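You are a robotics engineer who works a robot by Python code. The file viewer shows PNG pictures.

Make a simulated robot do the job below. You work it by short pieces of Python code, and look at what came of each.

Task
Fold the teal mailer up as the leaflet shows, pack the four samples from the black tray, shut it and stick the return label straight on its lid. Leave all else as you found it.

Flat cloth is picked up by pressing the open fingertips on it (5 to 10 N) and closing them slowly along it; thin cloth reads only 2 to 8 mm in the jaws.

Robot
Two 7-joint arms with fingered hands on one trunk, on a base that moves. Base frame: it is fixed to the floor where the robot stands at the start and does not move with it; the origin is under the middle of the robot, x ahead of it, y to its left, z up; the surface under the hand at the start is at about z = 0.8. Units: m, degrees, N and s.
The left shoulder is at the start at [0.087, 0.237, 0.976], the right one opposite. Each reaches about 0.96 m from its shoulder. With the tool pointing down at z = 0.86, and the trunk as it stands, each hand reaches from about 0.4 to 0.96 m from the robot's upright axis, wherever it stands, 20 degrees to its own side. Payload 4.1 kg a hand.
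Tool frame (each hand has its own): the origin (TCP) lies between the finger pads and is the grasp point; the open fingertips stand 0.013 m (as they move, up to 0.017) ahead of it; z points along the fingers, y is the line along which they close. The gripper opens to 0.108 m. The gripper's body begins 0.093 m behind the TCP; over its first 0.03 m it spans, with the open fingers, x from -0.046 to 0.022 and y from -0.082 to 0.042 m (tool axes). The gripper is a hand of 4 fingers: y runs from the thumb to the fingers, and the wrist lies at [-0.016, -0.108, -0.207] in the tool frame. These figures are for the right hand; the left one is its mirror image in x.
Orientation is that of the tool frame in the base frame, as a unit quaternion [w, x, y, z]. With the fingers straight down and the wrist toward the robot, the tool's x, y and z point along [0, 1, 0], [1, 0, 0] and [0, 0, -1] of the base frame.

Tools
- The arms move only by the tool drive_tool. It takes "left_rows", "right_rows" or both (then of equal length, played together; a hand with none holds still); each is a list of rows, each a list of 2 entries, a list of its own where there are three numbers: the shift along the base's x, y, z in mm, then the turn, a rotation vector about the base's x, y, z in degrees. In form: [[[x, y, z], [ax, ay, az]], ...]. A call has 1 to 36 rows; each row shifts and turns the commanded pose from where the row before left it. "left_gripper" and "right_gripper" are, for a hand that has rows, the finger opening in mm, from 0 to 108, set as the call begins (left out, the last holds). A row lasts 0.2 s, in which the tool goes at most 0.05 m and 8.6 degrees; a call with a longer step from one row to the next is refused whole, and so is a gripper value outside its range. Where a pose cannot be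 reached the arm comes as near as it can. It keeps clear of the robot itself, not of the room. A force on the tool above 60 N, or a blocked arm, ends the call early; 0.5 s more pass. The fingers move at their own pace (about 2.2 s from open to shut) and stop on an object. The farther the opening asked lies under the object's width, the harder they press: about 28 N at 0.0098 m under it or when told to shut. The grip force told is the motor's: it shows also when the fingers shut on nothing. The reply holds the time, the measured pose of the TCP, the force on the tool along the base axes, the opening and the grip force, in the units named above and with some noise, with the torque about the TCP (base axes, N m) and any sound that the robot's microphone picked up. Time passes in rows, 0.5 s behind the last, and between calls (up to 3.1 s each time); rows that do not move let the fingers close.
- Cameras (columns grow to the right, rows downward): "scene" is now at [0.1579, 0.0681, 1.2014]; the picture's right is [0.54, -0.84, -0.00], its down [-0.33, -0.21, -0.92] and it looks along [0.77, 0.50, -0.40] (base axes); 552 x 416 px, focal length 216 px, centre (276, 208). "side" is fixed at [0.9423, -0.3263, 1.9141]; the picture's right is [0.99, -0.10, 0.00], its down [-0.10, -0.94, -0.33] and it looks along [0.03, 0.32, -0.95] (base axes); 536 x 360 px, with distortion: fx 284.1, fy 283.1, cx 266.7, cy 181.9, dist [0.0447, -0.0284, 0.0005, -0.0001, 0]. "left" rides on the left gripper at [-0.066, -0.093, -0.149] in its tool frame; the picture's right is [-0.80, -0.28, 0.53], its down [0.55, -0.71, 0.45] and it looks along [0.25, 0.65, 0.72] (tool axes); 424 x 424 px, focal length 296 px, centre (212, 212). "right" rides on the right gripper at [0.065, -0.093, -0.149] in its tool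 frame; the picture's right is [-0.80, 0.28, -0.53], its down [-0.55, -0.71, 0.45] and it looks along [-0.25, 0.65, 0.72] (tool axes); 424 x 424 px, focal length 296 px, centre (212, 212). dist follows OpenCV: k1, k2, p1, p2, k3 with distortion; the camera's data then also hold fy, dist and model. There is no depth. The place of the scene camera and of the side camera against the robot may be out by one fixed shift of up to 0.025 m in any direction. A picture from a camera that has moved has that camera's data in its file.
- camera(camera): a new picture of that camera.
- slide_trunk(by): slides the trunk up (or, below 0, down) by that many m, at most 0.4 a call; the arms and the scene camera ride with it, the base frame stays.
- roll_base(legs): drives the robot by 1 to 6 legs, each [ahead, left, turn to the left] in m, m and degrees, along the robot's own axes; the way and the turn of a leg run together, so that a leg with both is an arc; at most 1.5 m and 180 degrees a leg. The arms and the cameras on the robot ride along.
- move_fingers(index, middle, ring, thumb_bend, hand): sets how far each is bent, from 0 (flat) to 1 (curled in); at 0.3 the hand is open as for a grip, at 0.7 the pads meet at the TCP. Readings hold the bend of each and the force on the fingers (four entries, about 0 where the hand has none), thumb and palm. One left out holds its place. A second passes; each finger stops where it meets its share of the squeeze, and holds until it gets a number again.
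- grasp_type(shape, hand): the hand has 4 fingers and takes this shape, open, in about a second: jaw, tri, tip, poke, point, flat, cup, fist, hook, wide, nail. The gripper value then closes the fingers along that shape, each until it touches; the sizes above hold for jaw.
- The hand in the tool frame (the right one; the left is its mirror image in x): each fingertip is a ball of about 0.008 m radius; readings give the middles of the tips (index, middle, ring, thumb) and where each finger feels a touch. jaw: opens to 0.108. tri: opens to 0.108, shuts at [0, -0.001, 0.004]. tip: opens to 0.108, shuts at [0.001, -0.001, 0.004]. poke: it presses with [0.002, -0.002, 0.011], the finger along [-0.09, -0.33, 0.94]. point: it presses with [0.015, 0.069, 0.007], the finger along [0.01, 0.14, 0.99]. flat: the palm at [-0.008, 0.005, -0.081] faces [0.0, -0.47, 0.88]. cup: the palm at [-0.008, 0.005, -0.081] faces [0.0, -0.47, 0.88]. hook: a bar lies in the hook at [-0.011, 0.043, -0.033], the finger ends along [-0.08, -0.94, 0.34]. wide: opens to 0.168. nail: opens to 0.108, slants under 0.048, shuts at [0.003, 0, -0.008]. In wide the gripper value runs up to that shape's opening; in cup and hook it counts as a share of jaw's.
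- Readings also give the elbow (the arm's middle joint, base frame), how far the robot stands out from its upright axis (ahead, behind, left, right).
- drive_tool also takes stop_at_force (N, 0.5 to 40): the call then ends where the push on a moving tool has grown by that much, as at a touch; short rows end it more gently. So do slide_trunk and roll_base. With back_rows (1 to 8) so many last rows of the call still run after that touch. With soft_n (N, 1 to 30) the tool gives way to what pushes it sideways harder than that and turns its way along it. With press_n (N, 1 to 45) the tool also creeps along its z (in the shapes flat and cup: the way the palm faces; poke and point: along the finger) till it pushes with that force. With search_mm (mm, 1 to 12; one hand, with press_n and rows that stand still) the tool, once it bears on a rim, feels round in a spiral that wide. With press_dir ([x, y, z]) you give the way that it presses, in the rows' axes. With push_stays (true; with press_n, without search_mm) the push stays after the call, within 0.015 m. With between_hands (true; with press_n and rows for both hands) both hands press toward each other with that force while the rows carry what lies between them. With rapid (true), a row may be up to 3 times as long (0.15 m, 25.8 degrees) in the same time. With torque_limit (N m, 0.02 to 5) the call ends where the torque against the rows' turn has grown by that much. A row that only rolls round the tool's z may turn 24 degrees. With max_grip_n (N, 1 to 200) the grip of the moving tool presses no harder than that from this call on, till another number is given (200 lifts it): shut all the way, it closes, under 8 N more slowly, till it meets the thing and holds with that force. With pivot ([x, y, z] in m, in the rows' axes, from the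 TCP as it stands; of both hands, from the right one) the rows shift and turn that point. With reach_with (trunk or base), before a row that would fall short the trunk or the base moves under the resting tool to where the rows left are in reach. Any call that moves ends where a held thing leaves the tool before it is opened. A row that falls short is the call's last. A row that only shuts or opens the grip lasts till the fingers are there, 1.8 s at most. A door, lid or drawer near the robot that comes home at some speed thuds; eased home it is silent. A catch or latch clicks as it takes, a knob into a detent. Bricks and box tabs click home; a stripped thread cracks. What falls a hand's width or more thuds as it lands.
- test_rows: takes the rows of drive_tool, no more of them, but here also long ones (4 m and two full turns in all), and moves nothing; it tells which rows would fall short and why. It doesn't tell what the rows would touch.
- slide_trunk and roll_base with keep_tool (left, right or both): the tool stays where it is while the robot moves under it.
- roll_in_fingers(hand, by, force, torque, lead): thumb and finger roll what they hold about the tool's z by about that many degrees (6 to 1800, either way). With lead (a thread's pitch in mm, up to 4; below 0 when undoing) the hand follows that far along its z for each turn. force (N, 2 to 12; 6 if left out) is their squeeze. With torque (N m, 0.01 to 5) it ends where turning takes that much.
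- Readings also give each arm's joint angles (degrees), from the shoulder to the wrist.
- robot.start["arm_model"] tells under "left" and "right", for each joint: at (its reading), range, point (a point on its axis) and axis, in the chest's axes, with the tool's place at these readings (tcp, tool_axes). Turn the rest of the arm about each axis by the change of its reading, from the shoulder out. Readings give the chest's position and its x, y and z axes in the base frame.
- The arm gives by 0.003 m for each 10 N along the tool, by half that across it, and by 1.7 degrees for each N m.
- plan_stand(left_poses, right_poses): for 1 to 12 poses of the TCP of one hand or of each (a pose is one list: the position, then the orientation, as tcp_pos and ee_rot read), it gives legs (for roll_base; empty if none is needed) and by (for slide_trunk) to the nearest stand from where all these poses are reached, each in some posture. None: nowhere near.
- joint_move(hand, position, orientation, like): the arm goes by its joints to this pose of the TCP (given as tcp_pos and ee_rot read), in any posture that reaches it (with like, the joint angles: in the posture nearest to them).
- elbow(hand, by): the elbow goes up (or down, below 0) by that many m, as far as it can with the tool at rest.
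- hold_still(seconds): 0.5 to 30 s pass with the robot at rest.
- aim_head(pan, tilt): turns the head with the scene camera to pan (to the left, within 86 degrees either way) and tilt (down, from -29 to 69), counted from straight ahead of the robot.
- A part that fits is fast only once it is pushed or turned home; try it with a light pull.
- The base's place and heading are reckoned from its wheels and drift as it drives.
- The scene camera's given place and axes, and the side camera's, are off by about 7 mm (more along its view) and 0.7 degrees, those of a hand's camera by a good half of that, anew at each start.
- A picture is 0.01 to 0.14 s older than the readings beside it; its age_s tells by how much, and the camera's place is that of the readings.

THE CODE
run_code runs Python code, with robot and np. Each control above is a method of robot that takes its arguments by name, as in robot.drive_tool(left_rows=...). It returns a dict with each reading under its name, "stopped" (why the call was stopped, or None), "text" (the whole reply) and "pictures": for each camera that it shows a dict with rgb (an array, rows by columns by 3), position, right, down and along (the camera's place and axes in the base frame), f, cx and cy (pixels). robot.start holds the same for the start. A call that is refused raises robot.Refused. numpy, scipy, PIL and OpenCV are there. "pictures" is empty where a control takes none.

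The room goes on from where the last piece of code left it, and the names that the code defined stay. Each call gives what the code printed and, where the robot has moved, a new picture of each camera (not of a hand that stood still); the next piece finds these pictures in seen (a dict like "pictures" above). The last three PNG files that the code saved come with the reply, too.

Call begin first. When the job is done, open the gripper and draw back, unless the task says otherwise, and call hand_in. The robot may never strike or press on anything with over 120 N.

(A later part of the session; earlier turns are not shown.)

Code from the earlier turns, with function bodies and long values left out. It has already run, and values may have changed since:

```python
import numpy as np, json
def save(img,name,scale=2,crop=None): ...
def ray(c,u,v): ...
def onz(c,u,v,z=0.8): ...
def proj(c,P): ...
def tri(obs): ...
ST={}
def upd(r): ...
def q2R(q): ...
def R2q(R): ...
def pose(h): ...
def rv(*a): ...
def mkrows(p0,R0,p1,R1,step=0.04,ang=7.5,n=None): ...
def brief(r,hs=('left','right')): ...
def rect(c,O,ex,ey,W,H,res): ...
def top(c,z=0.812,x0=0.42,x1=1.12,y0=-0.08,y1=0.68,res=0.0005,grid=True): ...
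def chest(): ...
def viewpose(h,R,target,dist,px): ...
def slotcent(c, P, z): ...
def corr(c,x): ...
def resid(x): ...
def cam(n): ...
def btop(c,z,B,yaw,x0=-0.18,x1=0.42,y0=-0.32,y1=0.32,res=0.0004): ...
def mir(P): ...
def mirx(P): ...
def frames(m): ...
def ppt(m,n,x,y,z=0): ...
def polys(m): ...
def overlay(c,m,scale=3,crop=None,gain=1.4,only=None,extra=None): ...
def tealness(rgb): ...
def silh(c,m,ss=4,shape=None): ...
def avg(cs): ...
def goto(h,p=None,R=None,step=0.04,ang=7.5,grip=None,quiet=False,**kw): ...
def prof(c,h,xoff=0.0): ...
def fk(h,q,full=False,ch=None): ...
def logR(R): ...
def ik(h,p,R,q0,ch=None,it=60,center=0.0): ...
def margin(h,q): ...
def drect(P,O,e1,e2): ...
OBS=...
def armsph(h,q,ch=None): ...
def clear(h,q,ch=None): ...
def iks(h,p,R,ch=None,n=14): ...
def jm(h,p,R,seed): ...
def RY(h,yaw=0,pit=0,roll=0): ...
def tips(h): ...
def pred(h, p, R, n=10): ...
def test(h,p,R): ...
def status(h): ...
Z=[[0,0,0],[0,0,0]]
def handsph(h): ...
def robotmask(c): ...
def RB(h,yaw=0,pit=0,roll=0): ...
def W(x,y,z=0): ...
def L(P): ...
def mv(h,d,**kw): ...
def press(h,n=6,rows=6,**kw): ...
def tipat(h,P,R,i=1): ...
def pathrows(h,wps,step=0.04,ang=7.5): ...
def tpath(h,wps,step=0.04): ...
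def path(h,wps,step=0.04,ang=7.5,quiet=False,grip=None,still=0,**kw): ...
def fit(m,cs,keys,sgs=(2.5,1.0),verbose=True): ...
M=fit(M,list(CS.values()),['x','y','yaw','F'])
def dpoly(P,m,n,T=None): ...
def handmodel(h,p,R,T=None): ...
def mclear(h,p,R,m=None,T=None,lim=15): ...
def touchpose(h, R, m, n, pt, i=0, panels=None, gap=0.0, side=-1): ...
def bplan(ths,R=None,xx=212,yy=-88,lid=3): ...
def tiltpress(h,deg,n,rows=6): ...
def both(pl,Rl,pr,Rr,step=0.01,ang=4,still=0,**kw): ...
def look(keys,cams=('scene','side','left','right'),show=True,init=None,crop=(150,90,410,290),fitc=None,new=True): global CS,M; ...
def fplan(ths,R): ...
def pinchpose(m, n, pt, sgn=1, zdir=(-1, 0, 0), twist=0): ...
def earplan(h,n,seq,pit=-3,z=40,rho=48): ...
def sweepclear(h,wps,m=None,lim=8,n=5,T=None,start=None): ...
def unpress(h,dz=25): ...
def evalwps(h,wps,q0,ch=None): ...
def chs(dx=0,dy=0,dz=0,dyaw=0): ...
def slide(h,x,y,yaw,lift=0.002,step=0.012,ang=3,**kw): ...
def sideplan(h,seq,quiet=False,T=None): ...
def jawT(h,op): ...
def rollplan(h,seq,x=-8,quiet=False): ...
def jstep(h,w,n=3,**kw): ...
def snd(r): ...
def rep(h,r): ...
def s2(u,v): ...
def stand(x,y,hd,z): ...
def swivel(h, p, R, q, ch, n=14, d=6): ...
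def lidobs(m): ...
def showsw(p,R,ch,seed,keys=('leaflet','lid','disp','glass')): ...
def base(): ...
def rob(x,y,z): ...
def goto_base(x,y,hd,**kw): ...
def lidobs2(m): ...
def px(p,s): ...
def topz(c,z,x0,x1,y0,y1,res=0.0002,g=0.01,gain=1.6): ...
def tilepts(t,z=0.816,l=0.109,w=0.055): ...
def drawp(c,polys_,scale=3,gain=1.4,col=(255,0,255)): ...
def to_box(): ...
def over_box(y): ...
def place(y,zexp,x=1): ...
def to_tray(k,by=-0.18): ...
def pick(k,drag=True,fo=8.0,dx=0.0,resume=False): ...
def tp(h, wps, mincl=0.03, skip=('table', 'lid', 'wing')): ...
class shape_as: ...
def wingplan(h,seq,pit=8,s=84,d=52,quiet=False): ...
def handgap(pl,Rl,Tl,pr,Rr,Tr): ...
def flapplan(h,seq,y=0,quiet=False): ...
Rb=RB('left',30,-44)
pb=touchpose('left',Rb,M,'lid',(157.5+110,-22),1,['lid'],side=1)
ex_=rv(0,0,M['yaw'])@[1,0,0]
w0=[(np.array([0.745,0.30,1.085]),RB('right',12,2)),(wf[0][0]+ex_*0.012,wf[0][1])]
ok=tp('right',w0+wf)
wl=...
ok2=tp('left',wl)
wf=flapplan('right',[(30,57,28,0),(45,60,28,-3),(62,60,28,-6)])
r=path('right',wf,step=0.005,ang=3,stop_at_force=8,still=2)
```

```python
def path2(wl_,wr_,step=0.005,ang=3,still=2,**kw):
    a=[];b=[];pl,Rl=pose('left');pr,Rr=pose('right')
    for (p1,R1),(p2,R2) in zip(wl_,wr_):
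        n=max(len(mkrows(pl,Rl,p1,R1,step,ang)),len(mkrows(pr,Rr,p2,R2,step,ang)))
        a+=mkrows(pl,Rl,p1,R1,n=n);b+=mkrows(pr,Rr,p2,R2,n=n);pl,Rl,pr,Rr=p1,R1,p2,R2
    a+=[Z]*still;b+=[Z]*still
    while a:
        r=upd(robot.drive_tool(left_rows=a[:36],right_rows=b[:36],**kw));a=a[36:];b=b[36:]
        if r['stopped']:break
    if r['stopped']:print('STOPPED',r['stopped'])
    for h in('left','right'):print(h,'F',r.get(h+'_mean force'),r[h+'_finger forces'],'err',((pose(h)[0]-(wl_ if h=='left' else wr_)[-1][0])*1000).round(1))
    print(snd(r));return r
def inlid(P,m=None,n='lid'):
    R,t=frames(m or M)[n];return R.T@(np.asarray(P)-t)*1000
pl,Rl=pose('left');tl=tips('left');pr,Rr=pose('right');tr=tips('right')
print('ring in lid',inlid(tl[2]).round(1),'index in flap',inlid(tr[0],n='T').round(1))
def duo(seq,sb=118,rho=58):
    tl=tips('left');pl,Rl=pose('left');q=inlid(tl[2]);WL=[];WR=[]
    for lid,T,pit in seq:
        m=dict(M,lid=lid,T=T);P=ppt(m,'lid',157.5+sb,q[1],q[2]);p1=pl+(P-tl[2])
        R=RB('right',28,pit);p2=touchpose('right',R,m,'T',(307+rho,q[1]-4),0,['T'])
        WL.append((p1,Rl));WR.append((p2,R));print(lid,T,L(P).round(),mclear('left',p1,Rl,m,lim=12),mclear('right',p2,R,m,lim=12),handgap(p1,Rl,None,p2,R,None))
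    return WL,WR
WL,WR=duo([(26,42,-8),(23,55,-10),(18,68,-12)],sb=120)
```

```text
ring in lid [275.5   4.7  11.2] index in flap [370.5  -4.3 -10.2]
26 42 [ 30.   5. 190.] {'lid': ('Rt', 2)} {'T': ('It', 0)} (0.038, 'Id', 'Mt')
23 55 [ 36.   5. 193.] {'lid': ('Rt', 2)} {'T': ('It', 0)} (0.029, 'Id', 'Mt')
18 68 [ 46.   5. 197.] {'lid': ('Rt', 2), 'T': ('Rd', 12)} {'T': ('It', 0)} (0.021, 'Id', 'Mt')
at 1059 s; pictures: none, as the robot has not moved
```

```python
assert tp('left',WL) and tp('right',WR)
r=path2(WL,WR,stop_at_force=8)
look(['x','y','yaw','lid','T'],init={'T':62,'lid':23,'x':0.70},fitc=('scene','left','right'))
```

```text
left pred q [ 11.   4. -28.  95.  -3. -21.  12.] err 0.0002 margin 26 {'table': 0.119, 'lid': 0.072, 'wing': 0.072}
    every row is in reach
right pred q [ 44.  29. -46. 116.  24. -78.  42.] err 0.0 margin 26 {'lid': 0.078, 'wing': 0.126}
    every row is in reach
left F [-3.31, 0.3, -2.14] [0.0, 0.0, 4.1, 0.0, 0.1, 0.0] err [ 2.2 -0.9 -0.1]
right F [1.61, -1.62, 3.81] [2.9, 1.2, 0.1, 0.0, 0.0, 0.1] err [ 0.5 -1.8 -1.6]
[]
{'x': 0.7056, 'y': 0.3016, 'yaw': -0.2, 'lid': 20.6, 'T': 62.6} rms 0.125
at 1062 s; pictures: scene, right, left, side, v.png
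```

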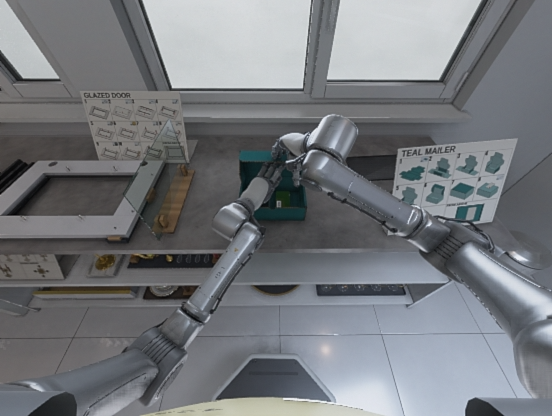

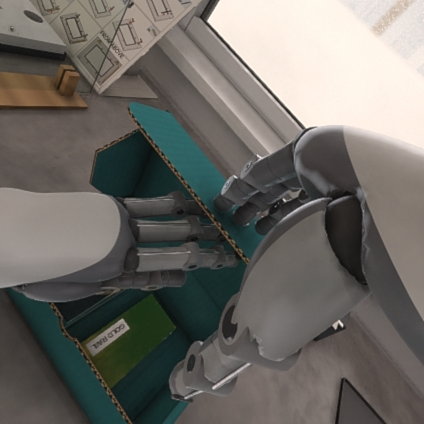

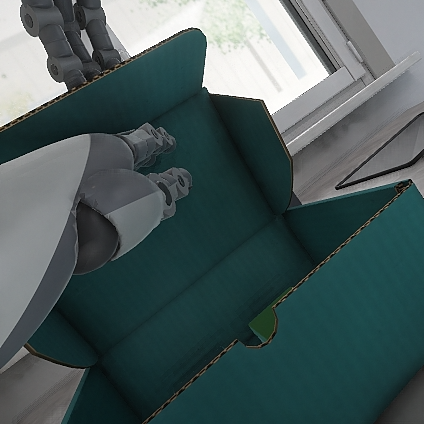

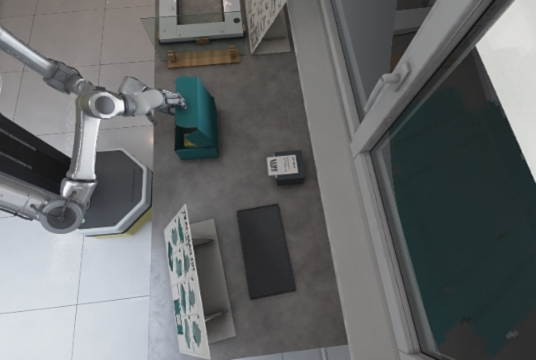

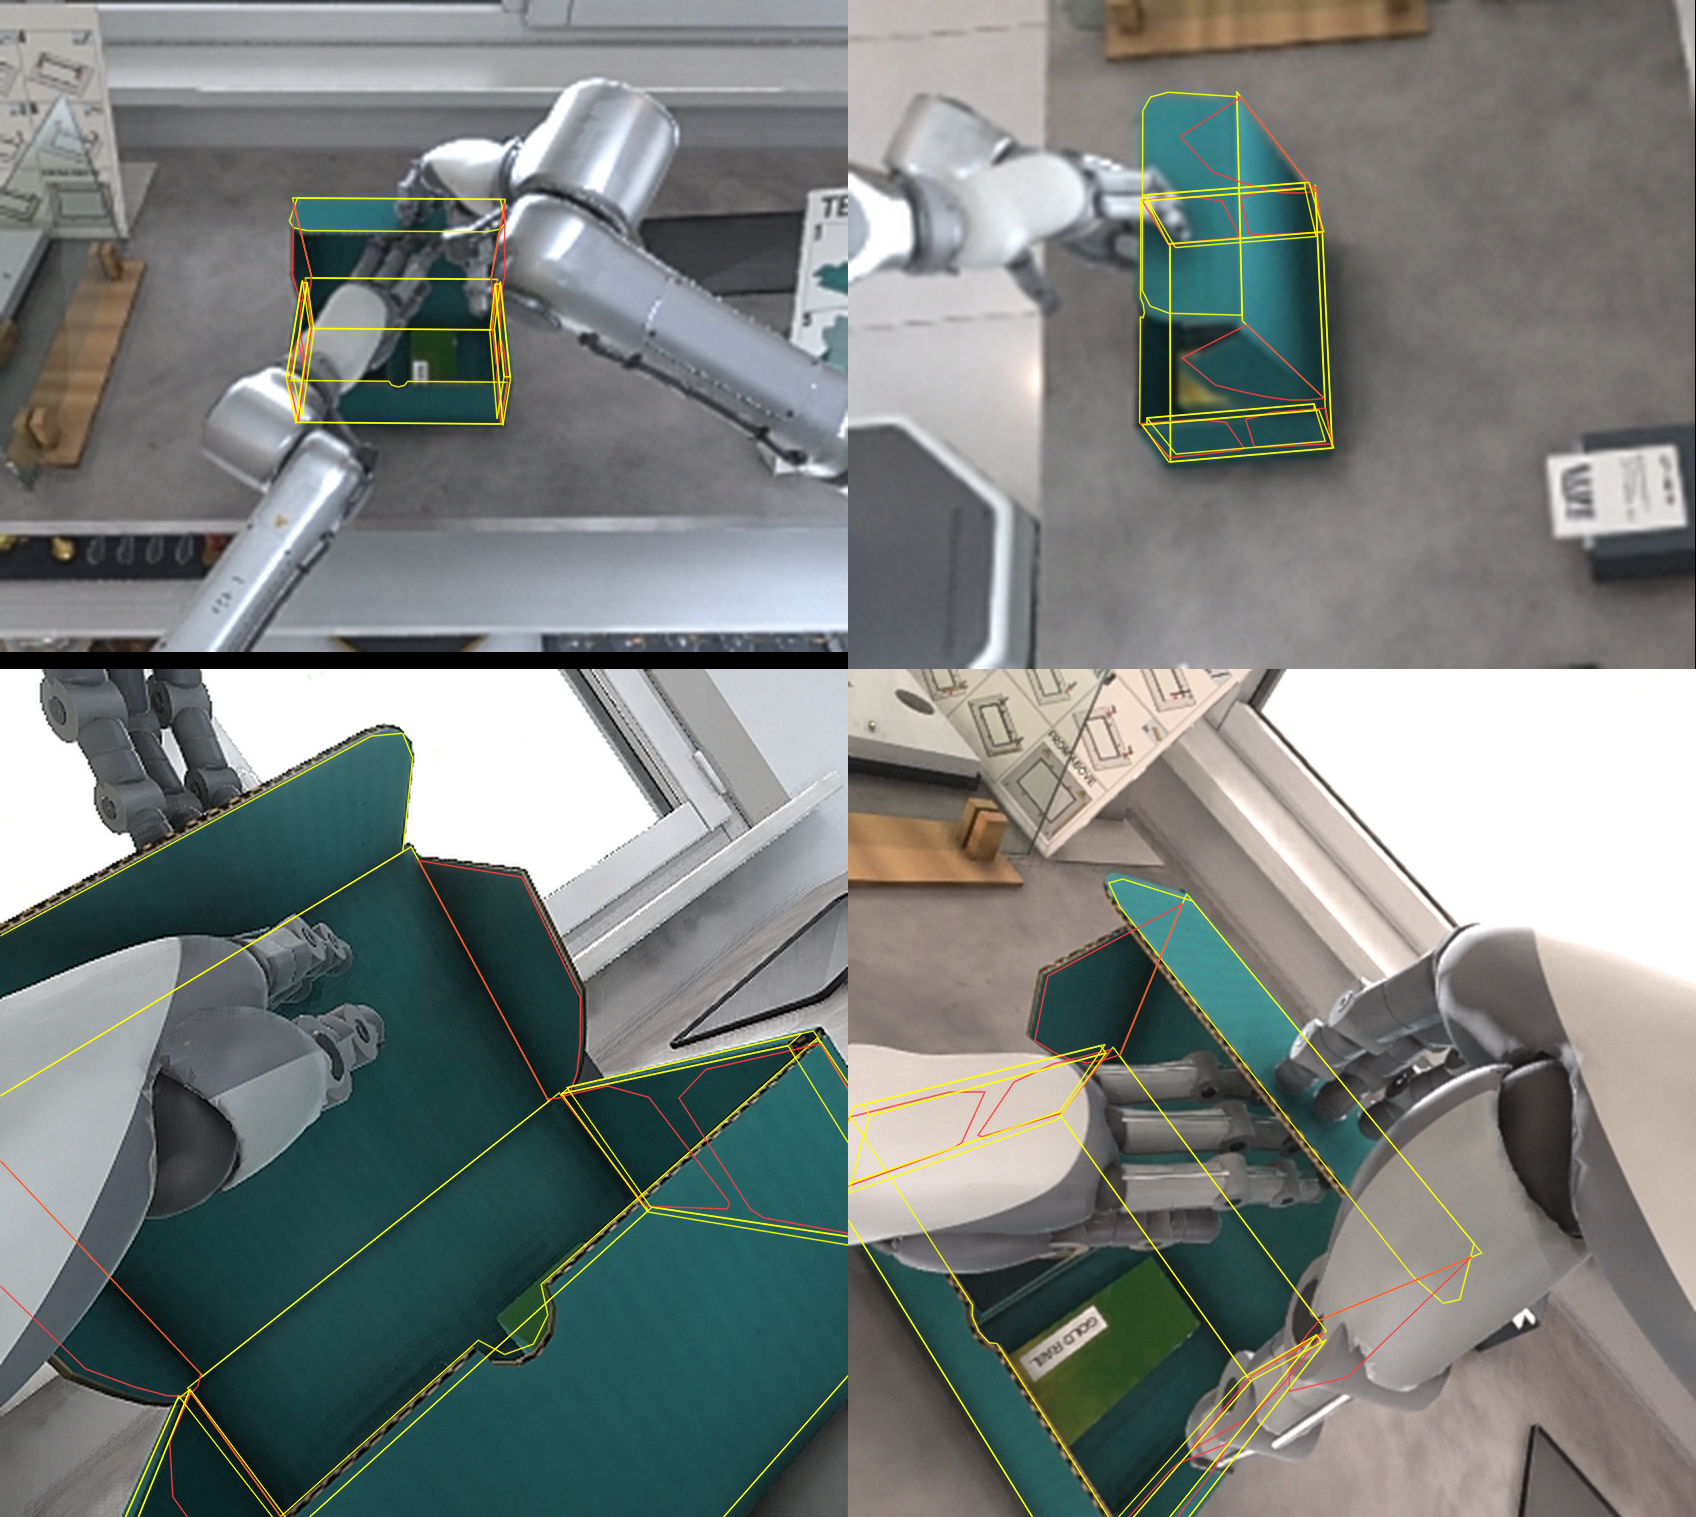

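```python
print('ring in lid',inlid(tips('left')[2]).round(1),'index in flap',inlid(tips('right')[0],n='T').round(1))
WL,WR=duo([(17,73,-13),(12,83,-15),(7,92,-17)],sb=118)
assert tp('left',WL) and tp('right',WR)
r=path2(WL,WR,stop_at_force=8)
look(['x','y','yaw','lid','T'],init={'T':90,'lid':9},fitc=('scene','left','right'))
```

```text
ring in lid [289.7   1.   14.1] index in flap [370.3  -4.6  -7. ]
17 73 [ 45.   1. 195.] {'lid': ('Rt', 5)} {'T': ('It', 0)} (0.028, 'Rd', 'It')
12 83 [ 55.   1. 198.] {'lid': ('Rt', 5), 'T': ('Rd', 11)} {'T': ('It', 0)} (0.022, 'Rd', 'It')
7 92 [ 65.   1. 200.] {'lid': ('Rt', 5), 'T': ('Rd', 6)} {'T': ('Mt', 0)} (0.018, 'Rd', 'It')
left pred q [ 16.   3. -27.  88.  -2. -19.  12.] err 0.0002 margin 26 {'table': 0.11, 'lid': 0.039, 'wing': 0.039}
    every row is in reach
right pred q [ 42.  28. -46. 109.  20. -68.  40.] err 0.0 margin 30 {'lid': 0.046, 'wing': 0.096}
    every row is in reach
left F [-1.92, 0.18, -1.02] [0.1, 0.0, 2.4, 0.0, 0.1, 0.0] err [-0.5  0.7  0.8]
right F [0.13, -0.83, 4.8] [0.0, 4.7, 0.0, 0.1, 0.0, 0.0] err [-2.9  0.2  1.4]
[]
{'x': 0.706, 'y': 0.3016, 'yaw': -0.1, 'lid': 6.1, 'T': 89.4} rms 0.164
at 1065 s; pictures: scene, right, left, side, v.png
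```

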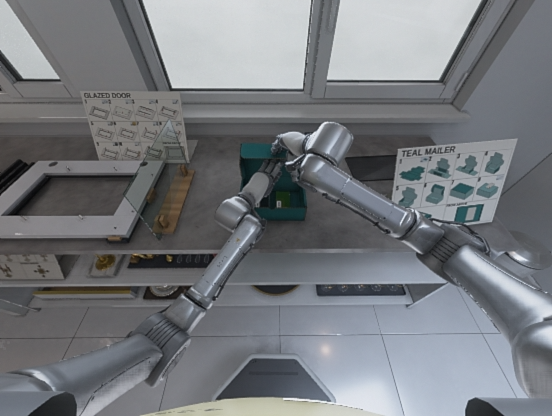

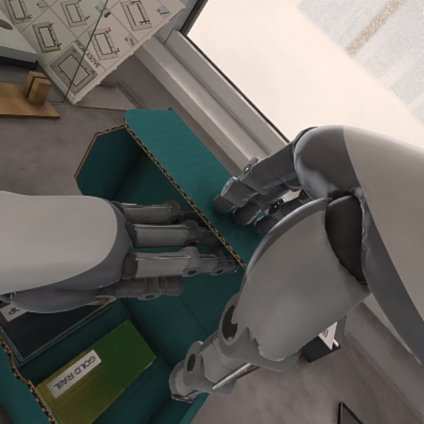

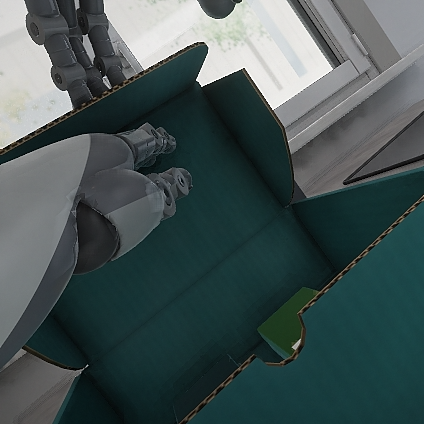

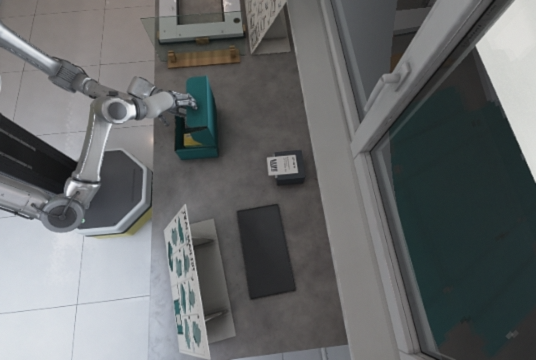

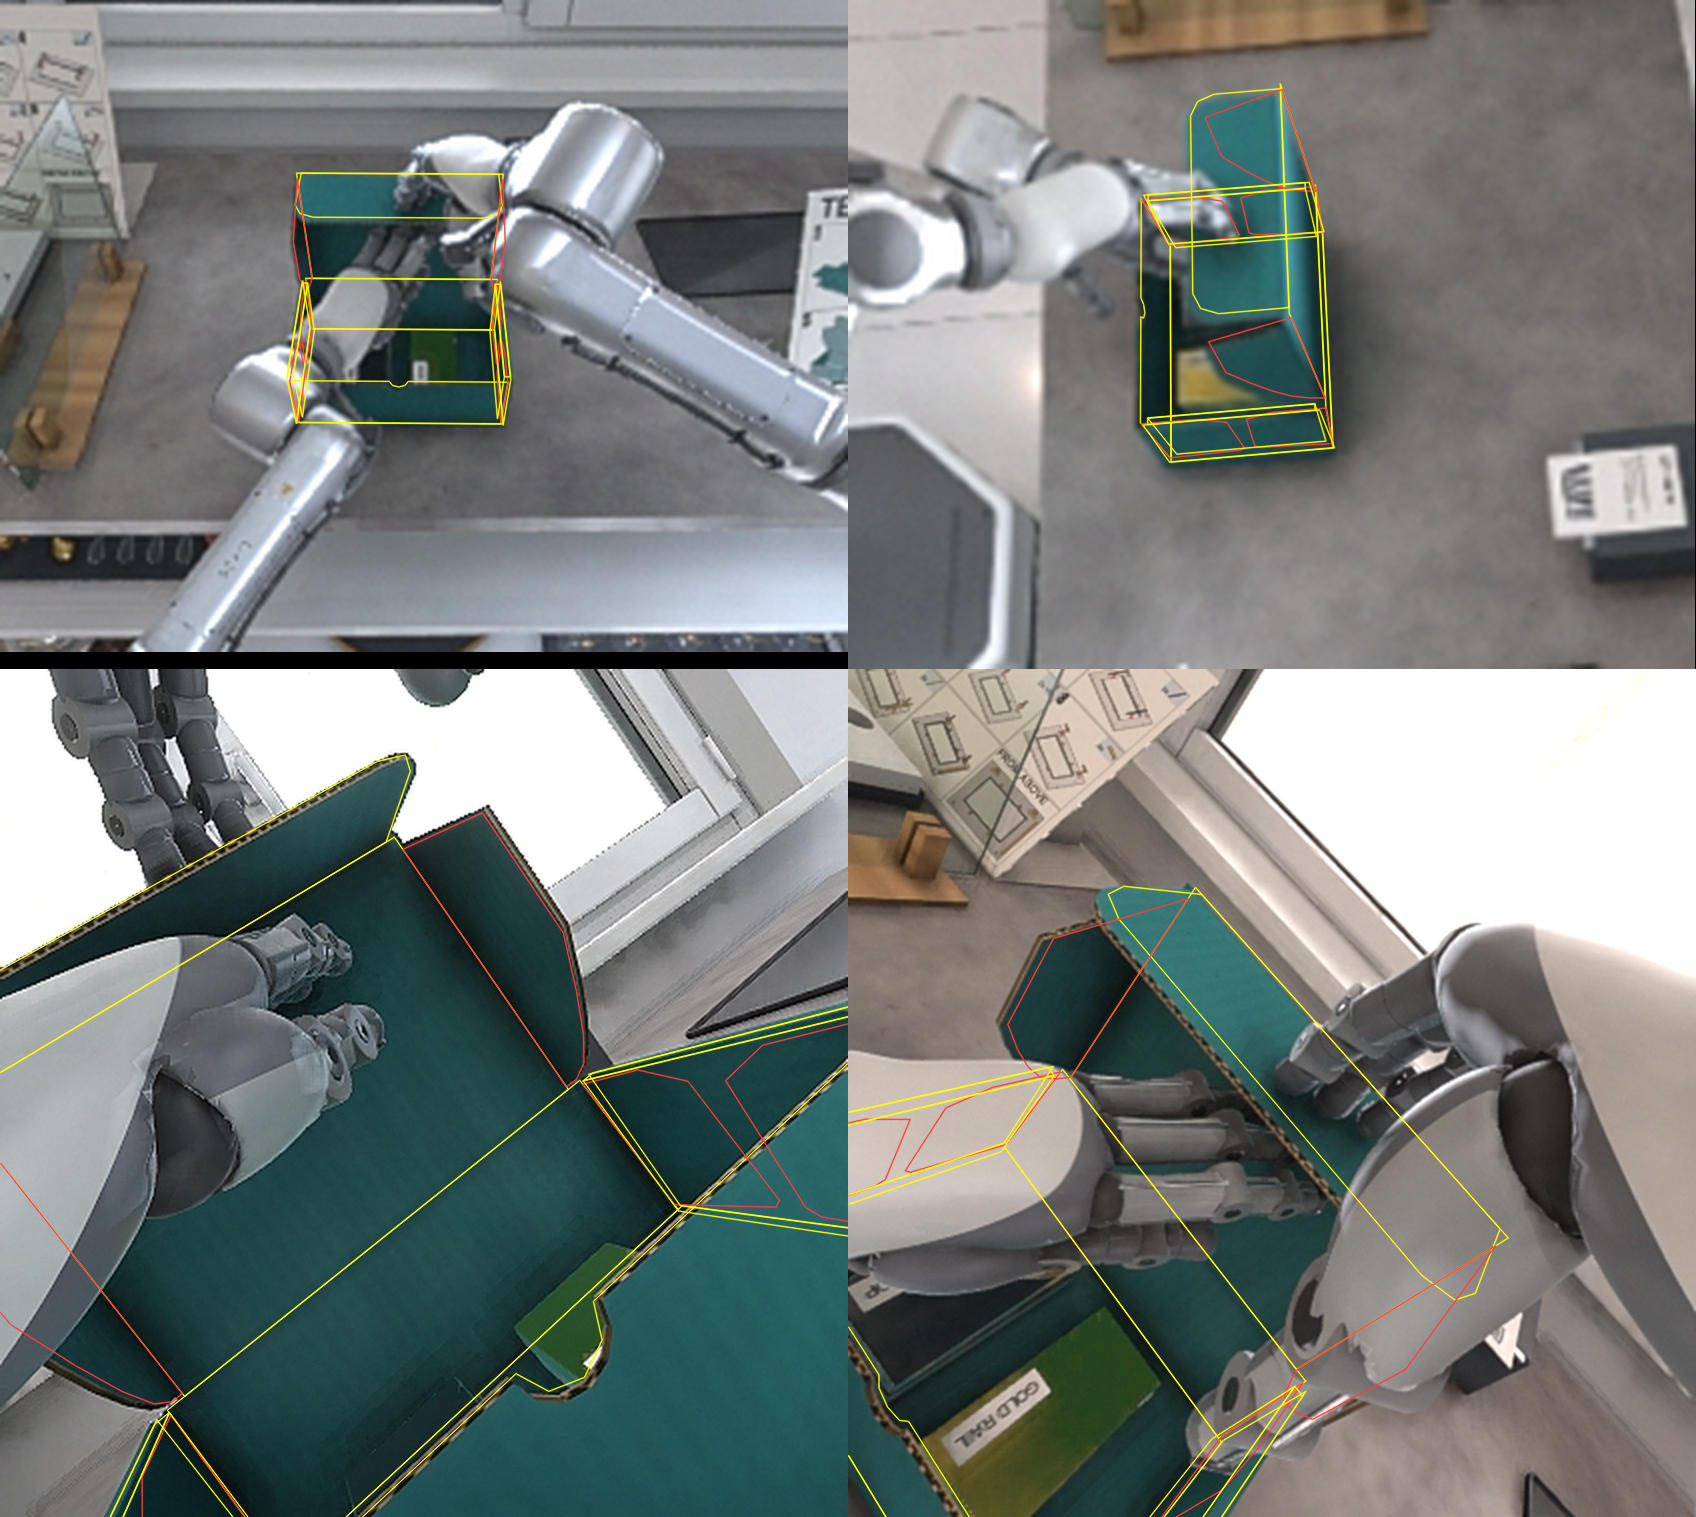

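```python
M.update(lid=7.5)
print('ring in lid',inlid(tips('left')[2]).round(1),'index in flap',inlid(tips('right')[0],n='T').round(1))
WL,WR=duo([(3,99,-19),(0,106,-20)],sb=114)
assert tp('left',WL) and tp('right',WR)
r=path2(WL,WR,stop_at_force=7)
look(['x','y','yaw','lid','T'],init={'T':103,'lid':1},fitc=('scene','left','right'))
```

```text
ring in lid [264.5   2.1  11.6] index in flap [366.7  -3.4  -8.9]
3 99 [ 76.   2. 197.] {'lid': ('Rt', 2), 'T': ('Id', -2)} {'T': ('It', 0)} (0.011, 'Md', 'It')
0 106 [ 82.   2. 197.] {'lid': ('Rt', 2), 'T': ('Id', -8)} {'T': ('Mt', 0)} (0.007, 'Md', 'It')
left pred q [ 18.   3. -26.  86.  -1. -19.  12.] err 0.0003 margin 26 {'table': 0.119, 'lid': 0.026, 'wing': 0.026}
    every row is in reach
right pred q [ 42.  28. -46. 105.  17. -62.  40.] err 0.0003 margin 37 {'lid': 0.03, 'wing': 0.08}
    every row is in reach
left F [-0.9, 0.26, 0.04] [0.1, 0.1, 0.5, 0.0, 0.1, 0.0] err [0.8 0.3 1.2]
right F [-0.28, -1.28, 4.32] [0.0, 4.3, 0.1, 0.0, 0.0, 0.1] err [ 1.  -0.5  0.5]
[]
{'x': 0.7051, 'y': 0.3019, 'yaw': -0.4, 'lid': -2.7, 'T': 111.7} rms 0.189
at 1067 s; pictures: scene, right, left, side, v.png
```

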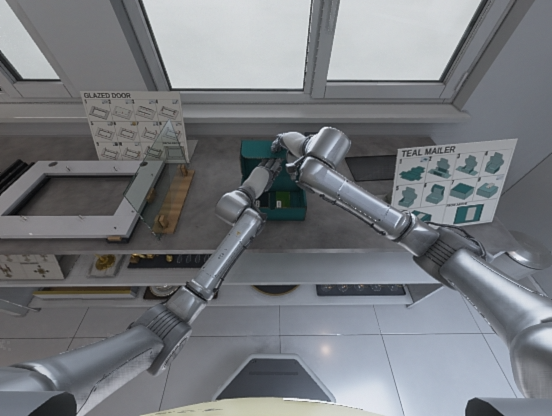

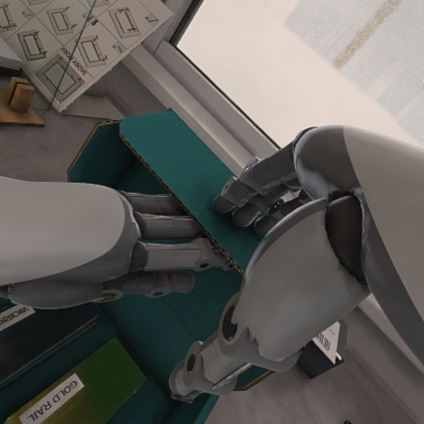

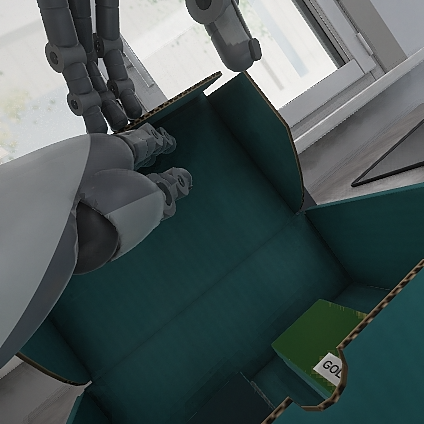

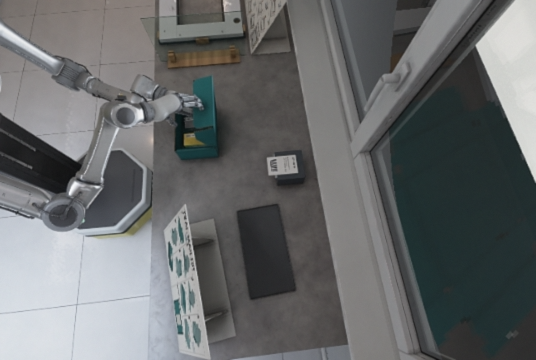

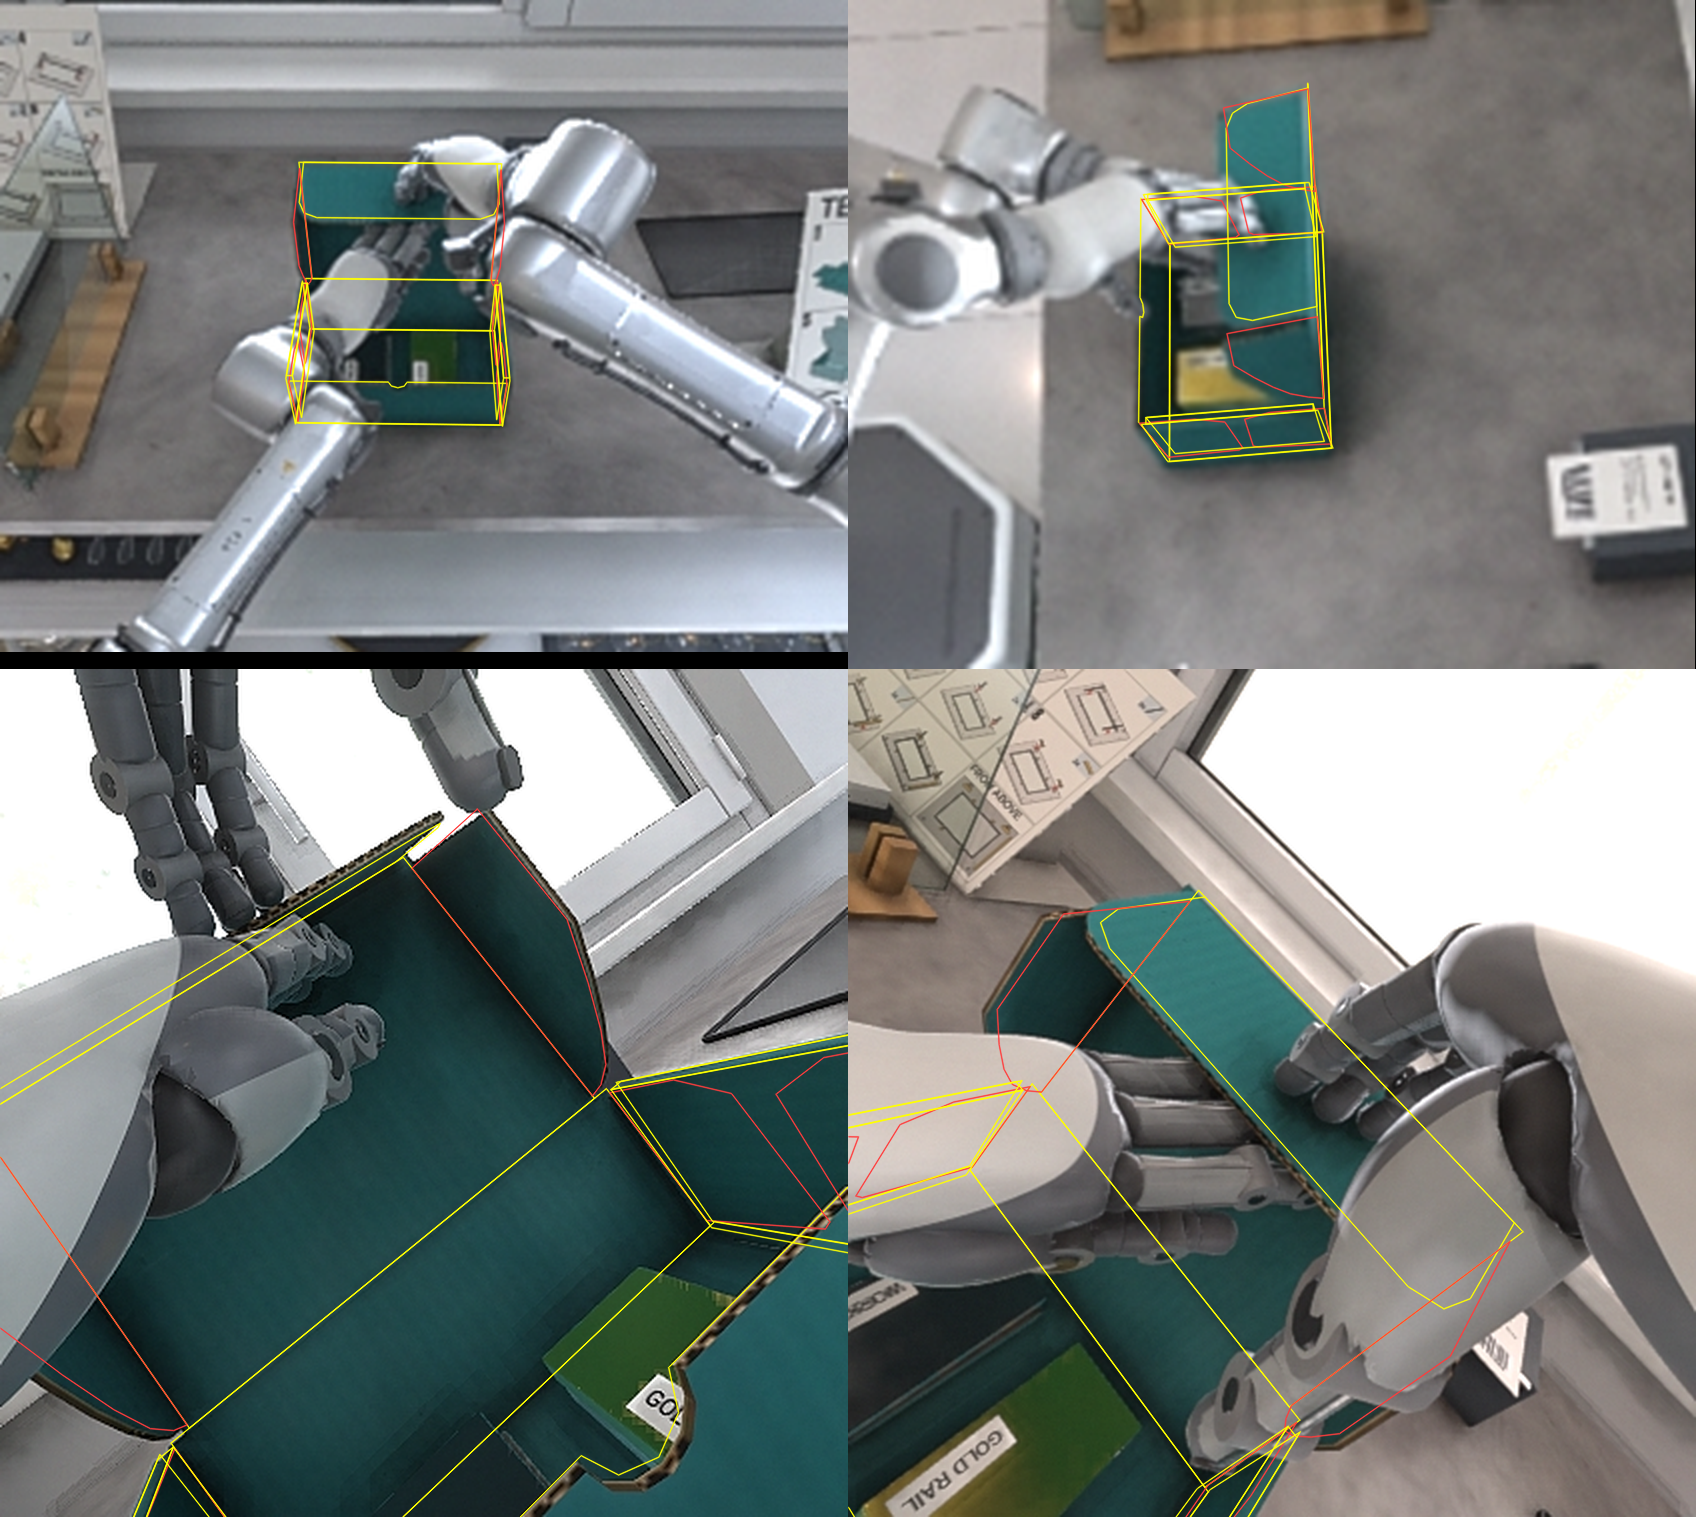

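```python
M.update(lid=0,T=106)
pr,Rr=pose('right');pl,Rl=pose('left')
wq=[(pr+[0,0,0.03],Rr),(pr+[0.0,-0.005,0.075],RB('right',24,-15))]
assert tp('right',wq)
path('right',wq,step=0.01,quiet=True)
wl=[(pl+[-0.07,0.02,-0.004],Rl),(pl+[-0.15,0.07,0.02],RB('left',30,-38))]
assert tp('left',wl);sweepclear('left',wl,dict(M,T=75),lim=20)
path('left',wl,step=0.02,quiet=True,still=2)
look(['x','y','yaw','lid','T','wL','wR'],init={'T':72,'lid':3},fitc=('scene','left','right'))
```

```text
right pred q [ 50.  28. -43. 109.  25. -77.  43.] err 0.0 margin 35 {'lid': 0.038, 'wing': 0.107}
    every row is in reach
left pred q [  2.  19. -32. 119.   2. -36.  15.] err 0.0 margin 25 {'table': 0.123, 'lid': 0.058, 'wing': 0.058}
    every row is in reach
sweep [{'lid': ('Rt', 16)}, {}]
{'x': 0.7022, 'y': 0.3031, 'yaw': 0.1, 'lid': 2.1, 'T': 75.4, 'wL': 94.5, 'wR': 91.2} rms 0.138
at 1073 s; pictures: scene, right, left, side, v.png
```

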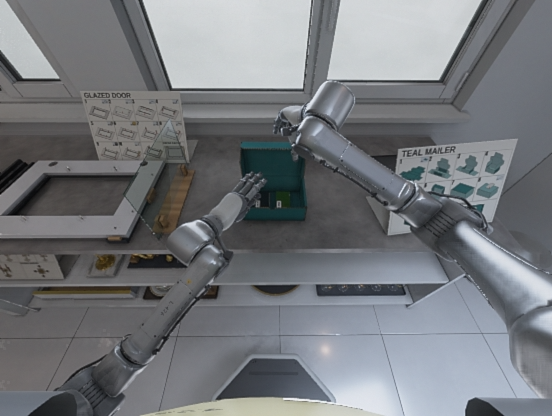

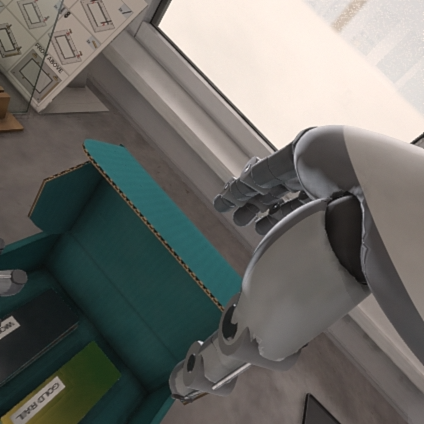

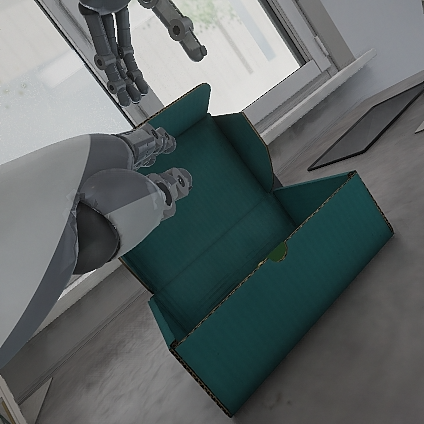

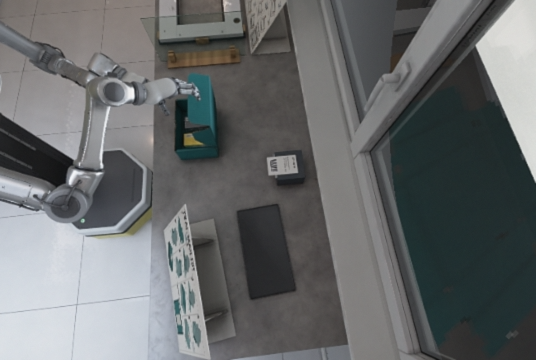

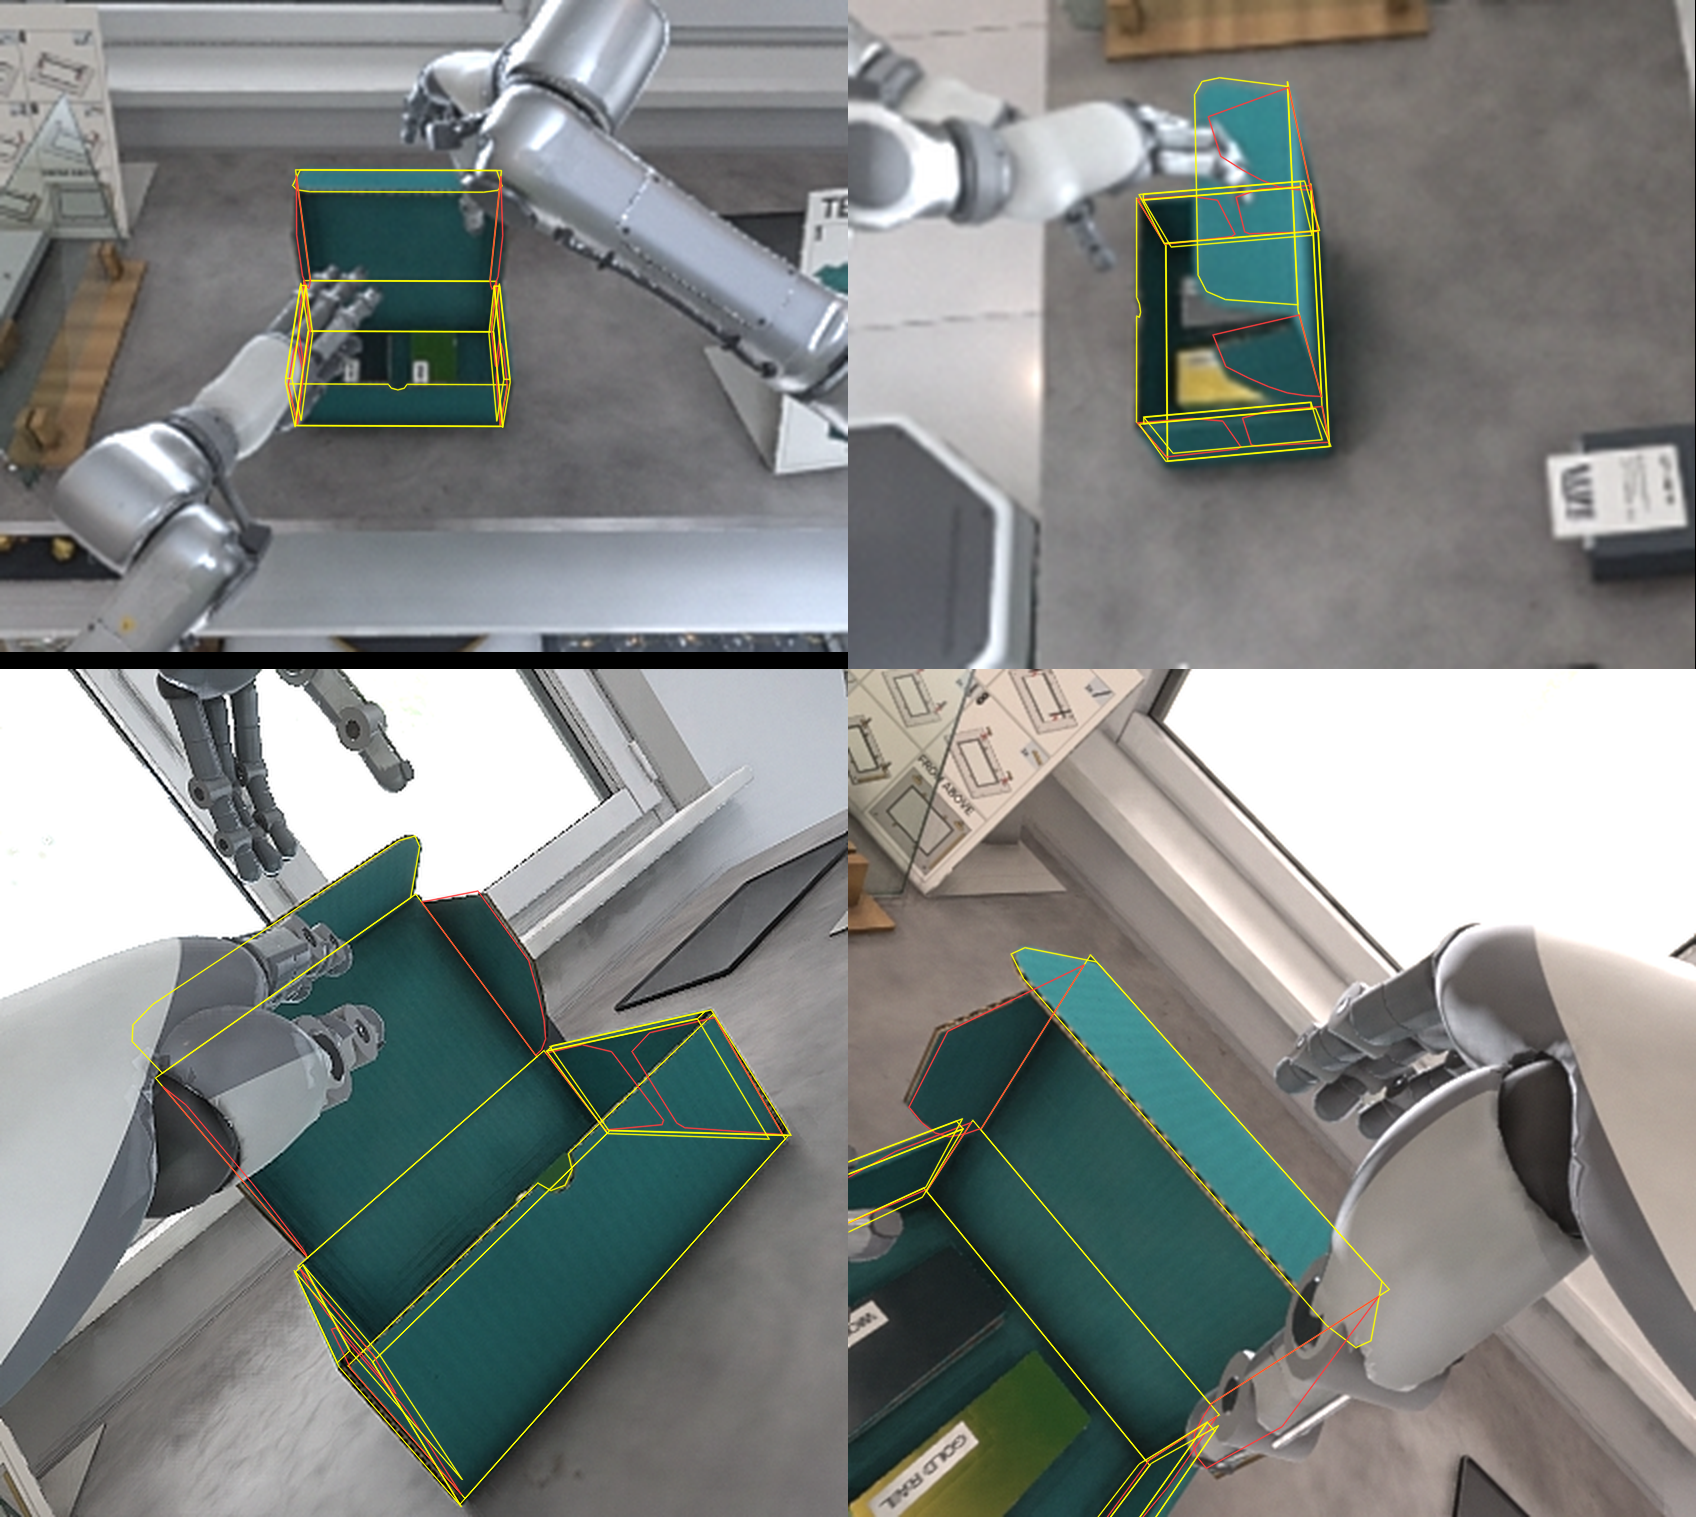

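```python
M.update(x=0.704,y=0.3022,yaw=-0.1,lid=1.5,T=75.4,wL=91,wR=90.5)
OBS.update(lidobs2(M))
def closepose(lam,T,a=70,rho=52,y=0,m=None):
    m=dict(m or M);m.update(lid=180-m['B']-lam,T=T)
    F=ppt(m,'lid',307-a,y,-9.5);Th=ppt(m,'T',307+rho,y,-9.5)
    d=F-Th;D=np.linalg.norm(d);op=(D-0.0156)*1000
    yv=d/D;xv=rv(0,0,m['yaw'])@[0,1,0];zv=np.cross(xv,yv);R=np.array([xv,yv,zv]).T
    Tt=jawT('right',op);p=Th-R@Tt[3]
    return p,R,op,m
for lam in(65,60,50,40,30,24):
    p,R,op,m=closepose(lam,103)
    print(lam,p.round(3),'pit',round(np.degrees(np.arcsin(-R[2,1])),1),round(op,1),mclear('right',p,R,m,jawT('right',op),lim=20))
cw=[closepose(l,103)[:2] for l in(60,50,40,30,24)]
for bx in(0.0,0.06,0.12):
    ch=chs(dx=bx)
    print(bx,'R',evalwps('right',cw,ST['right_joint angles'],ch))
    for yw,pit in((95,15),(102,15),(102,25),(110,20)):
        Rs=RB('left',yw,pit);ps=touchpose('left',Rs,M,'B',(76.5+60,20),0,['B'])
        if bx==0:print(yw,pit,ps.round(3),[L(ps+Rs@np.array(t)).round() for t in ST['left_fingertips']],mclear('left',ps,Rs,lim=20),[handgap(ps,Rs,None,p,R,jawT('right',80)) for p,R in cw[:1]])
        print('   L',yw,pit,evalwps('left',[(ps,Rs)],[47,45,-38,96,81,-80,-35],ch))
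```

```text
65 [0.722 0.307 0.979] pit 22.3 76.3 {'lid': ('Mt', -1), 'T': ('Tt', 0)}
60 [0.713 0.307 0.973] pit 17.3 76.3 {'lid': ('Mt', -1), 'T': ('Tt', 0)}
50 [0.699 0.307 0.958] pit 7.3 76.3 {'lid': ('Mt', -1), 'T': ('Tt', 0)}
40 [0.687 0.307 0.942] pit -2.7 76.3 {'lid': ('Mt', -1), 'T': ('Tt', 0)}
30 [0.678 0.307 0.923] pit -12.7 76.3 {'lid': ('Mt', -1), 'T': ('Tt', 0)}
24 [0.675 0.307 0.912] pit -18.7 76.3 {'F': ('Tt', 8), 'lid': ('Mt', -1), 'T': ('Tt', 0)}
0.0 R (array([ 49.,  22., -73.,  94.,  -4., -78.,  87.]), np.float64(0.0003), 27, {'lid': 0.008, 'wing': 0.029})
95 15 [0.82  0.428 0.862] [array([94., 20., 61.]), array([116.,   9.,  53.]), array([141.,  15.,  60.]), array([96., 69., 77.])] {'B': ('Id', 0), 'eBL': ('Td', 20), 'lid': ('Id', -2), 'wL': ('pa', 3)} [(0.048, 'Ip', 'It')]
   L 95 15 (array([ 71.,  15., -59.,  27.,  91., -72., -77.]), np.float64(0.0526), 25, {'table': 0.119, 'lid': -0.017, 'wing': -0.019})
102 15 [0.832 0.425 0.862] [array([93., 20., 61.]), array([114.,   6.,  54.]), array([139.,   9.,  60.]), array([102.,  68.,  77.])] {'B': ('Id', 0), 'lid': ('Id', -1), 'wL': ('pa', 12)} [(0.049, 'Ip', 'It')]
   L 102 15 (array([ 71.,  15., -59.,  27.,  91., -74., -84.]), np.float64(0.0685), 25, {'table': 0.121, 'lid': -0.012, 'wing': -0.014})
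102 25 [0.833 0.423 0.881] [array([94., 20., 60.]), array([115.,   8.,  52.]), array([140.,   9.,  60.]), array([102.,  65.,  85.])] {'B': ('Id', 0), 'lid': ('Id', -2), 'T': ('fl', 16), 'wL': ('Tp', 10)} [(0.038, 'pa', 'Id')]
   L 102 25 (array([ 75.,  13., -69.,  27.,  90., -74., -78.]), np.float64(0.0592), 25, {'table': 0.129, 'lid': -0.024, 'wing': -0.019})
110 20 [0.846 0.418 0.872] [array([93., 20., 61.]), array([113.,   4.,  53.]), array([138.,   3.,  60.]), array([108.,  65.,  81.])] {'B': ('Id', 0), 'lid': ('Id', -1)} [(0.047, 'Ip', 'It')]
   L 110 20 (array([ 73.,  14., -65.,  27.,  90., -76., -88.]), np.float64(0.0787), 25, {'table': 0.126, 'lid': -0.016, 'wing': -0.012})
0.06 R (array([ 49.,  25., -80., 105.,  -5., -86.,  94.]), np.float64(0.0002), 23, {'lid': 0.008, 'wing': 0.029})
   L 95 15 (array([ 68.,  15., -51.,  31.,  83., -75., -76.]), np.float64(0.0), 29, {'glass': 0.145, 'table': 0.116, 'lid': 0.003, 'wing': 0.003})
   L 102 15 (array([ 71.,  15., -58.,  27.,  90., -76., -84.]), np.float64(0.0152), 25, {'table': 0.117, 'lid': -0.006, 'wing': -0.006})
   L 102 25 (array([ 75.,  10., -68.,  21.,  90., -75., -81.]), np.float64(0.0037), 19, {'table': 0.127, 'lid': -0.023, 'wing': 0.003})
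   L 110 20 (array([ 73.,  13., -64.,  27.,  90., -77., -88.]), np.float64(0.0256), 25, {'table': 0.124, 'lid': -0.014, 'wing': -0.011})
0.12 R (array([ 51.,  26., -88., 114.,  -5., -95., 101.]), np.float64(0.0002), 20, {'leaflet': 0.127, 'lid': 0.008, 'wing': 0.029})
   L 95 15 (array([ 57.,  29., -55.,  67.,  80., -75., -55.]), np.float64(0.0), 40, {'glass': 0.04, 'table': 0.116, 'lid': 0.003, 'wing': 0.003})
   L 102 15 (array([ 60.,  26., -55.,  60.,  83., -77., -66.]), np.float64(0.0), 38, {'glass': 0.062, 'table': 0.116, 'lid': 0.01, 'wing': 0.007})
   L 102 25 (array([ 64.,  26., -62.,  64.,  78., -78., -57.]), np.float64(0.0), 37, {'glass': 0.079, 'table': 0.127, 'lid': -0.011, 'wing': 0.007})
   L 110 20 (array([ 65.,  23., -59.,  54.,  83., -79., -73.]), np.float64(0.0), 36, {'glass': 0.095, 'table': 0.122, 'lid': 0.002, 'wing': 0.015})
at 1073 s; pictures: none, as the robot has not moved
```

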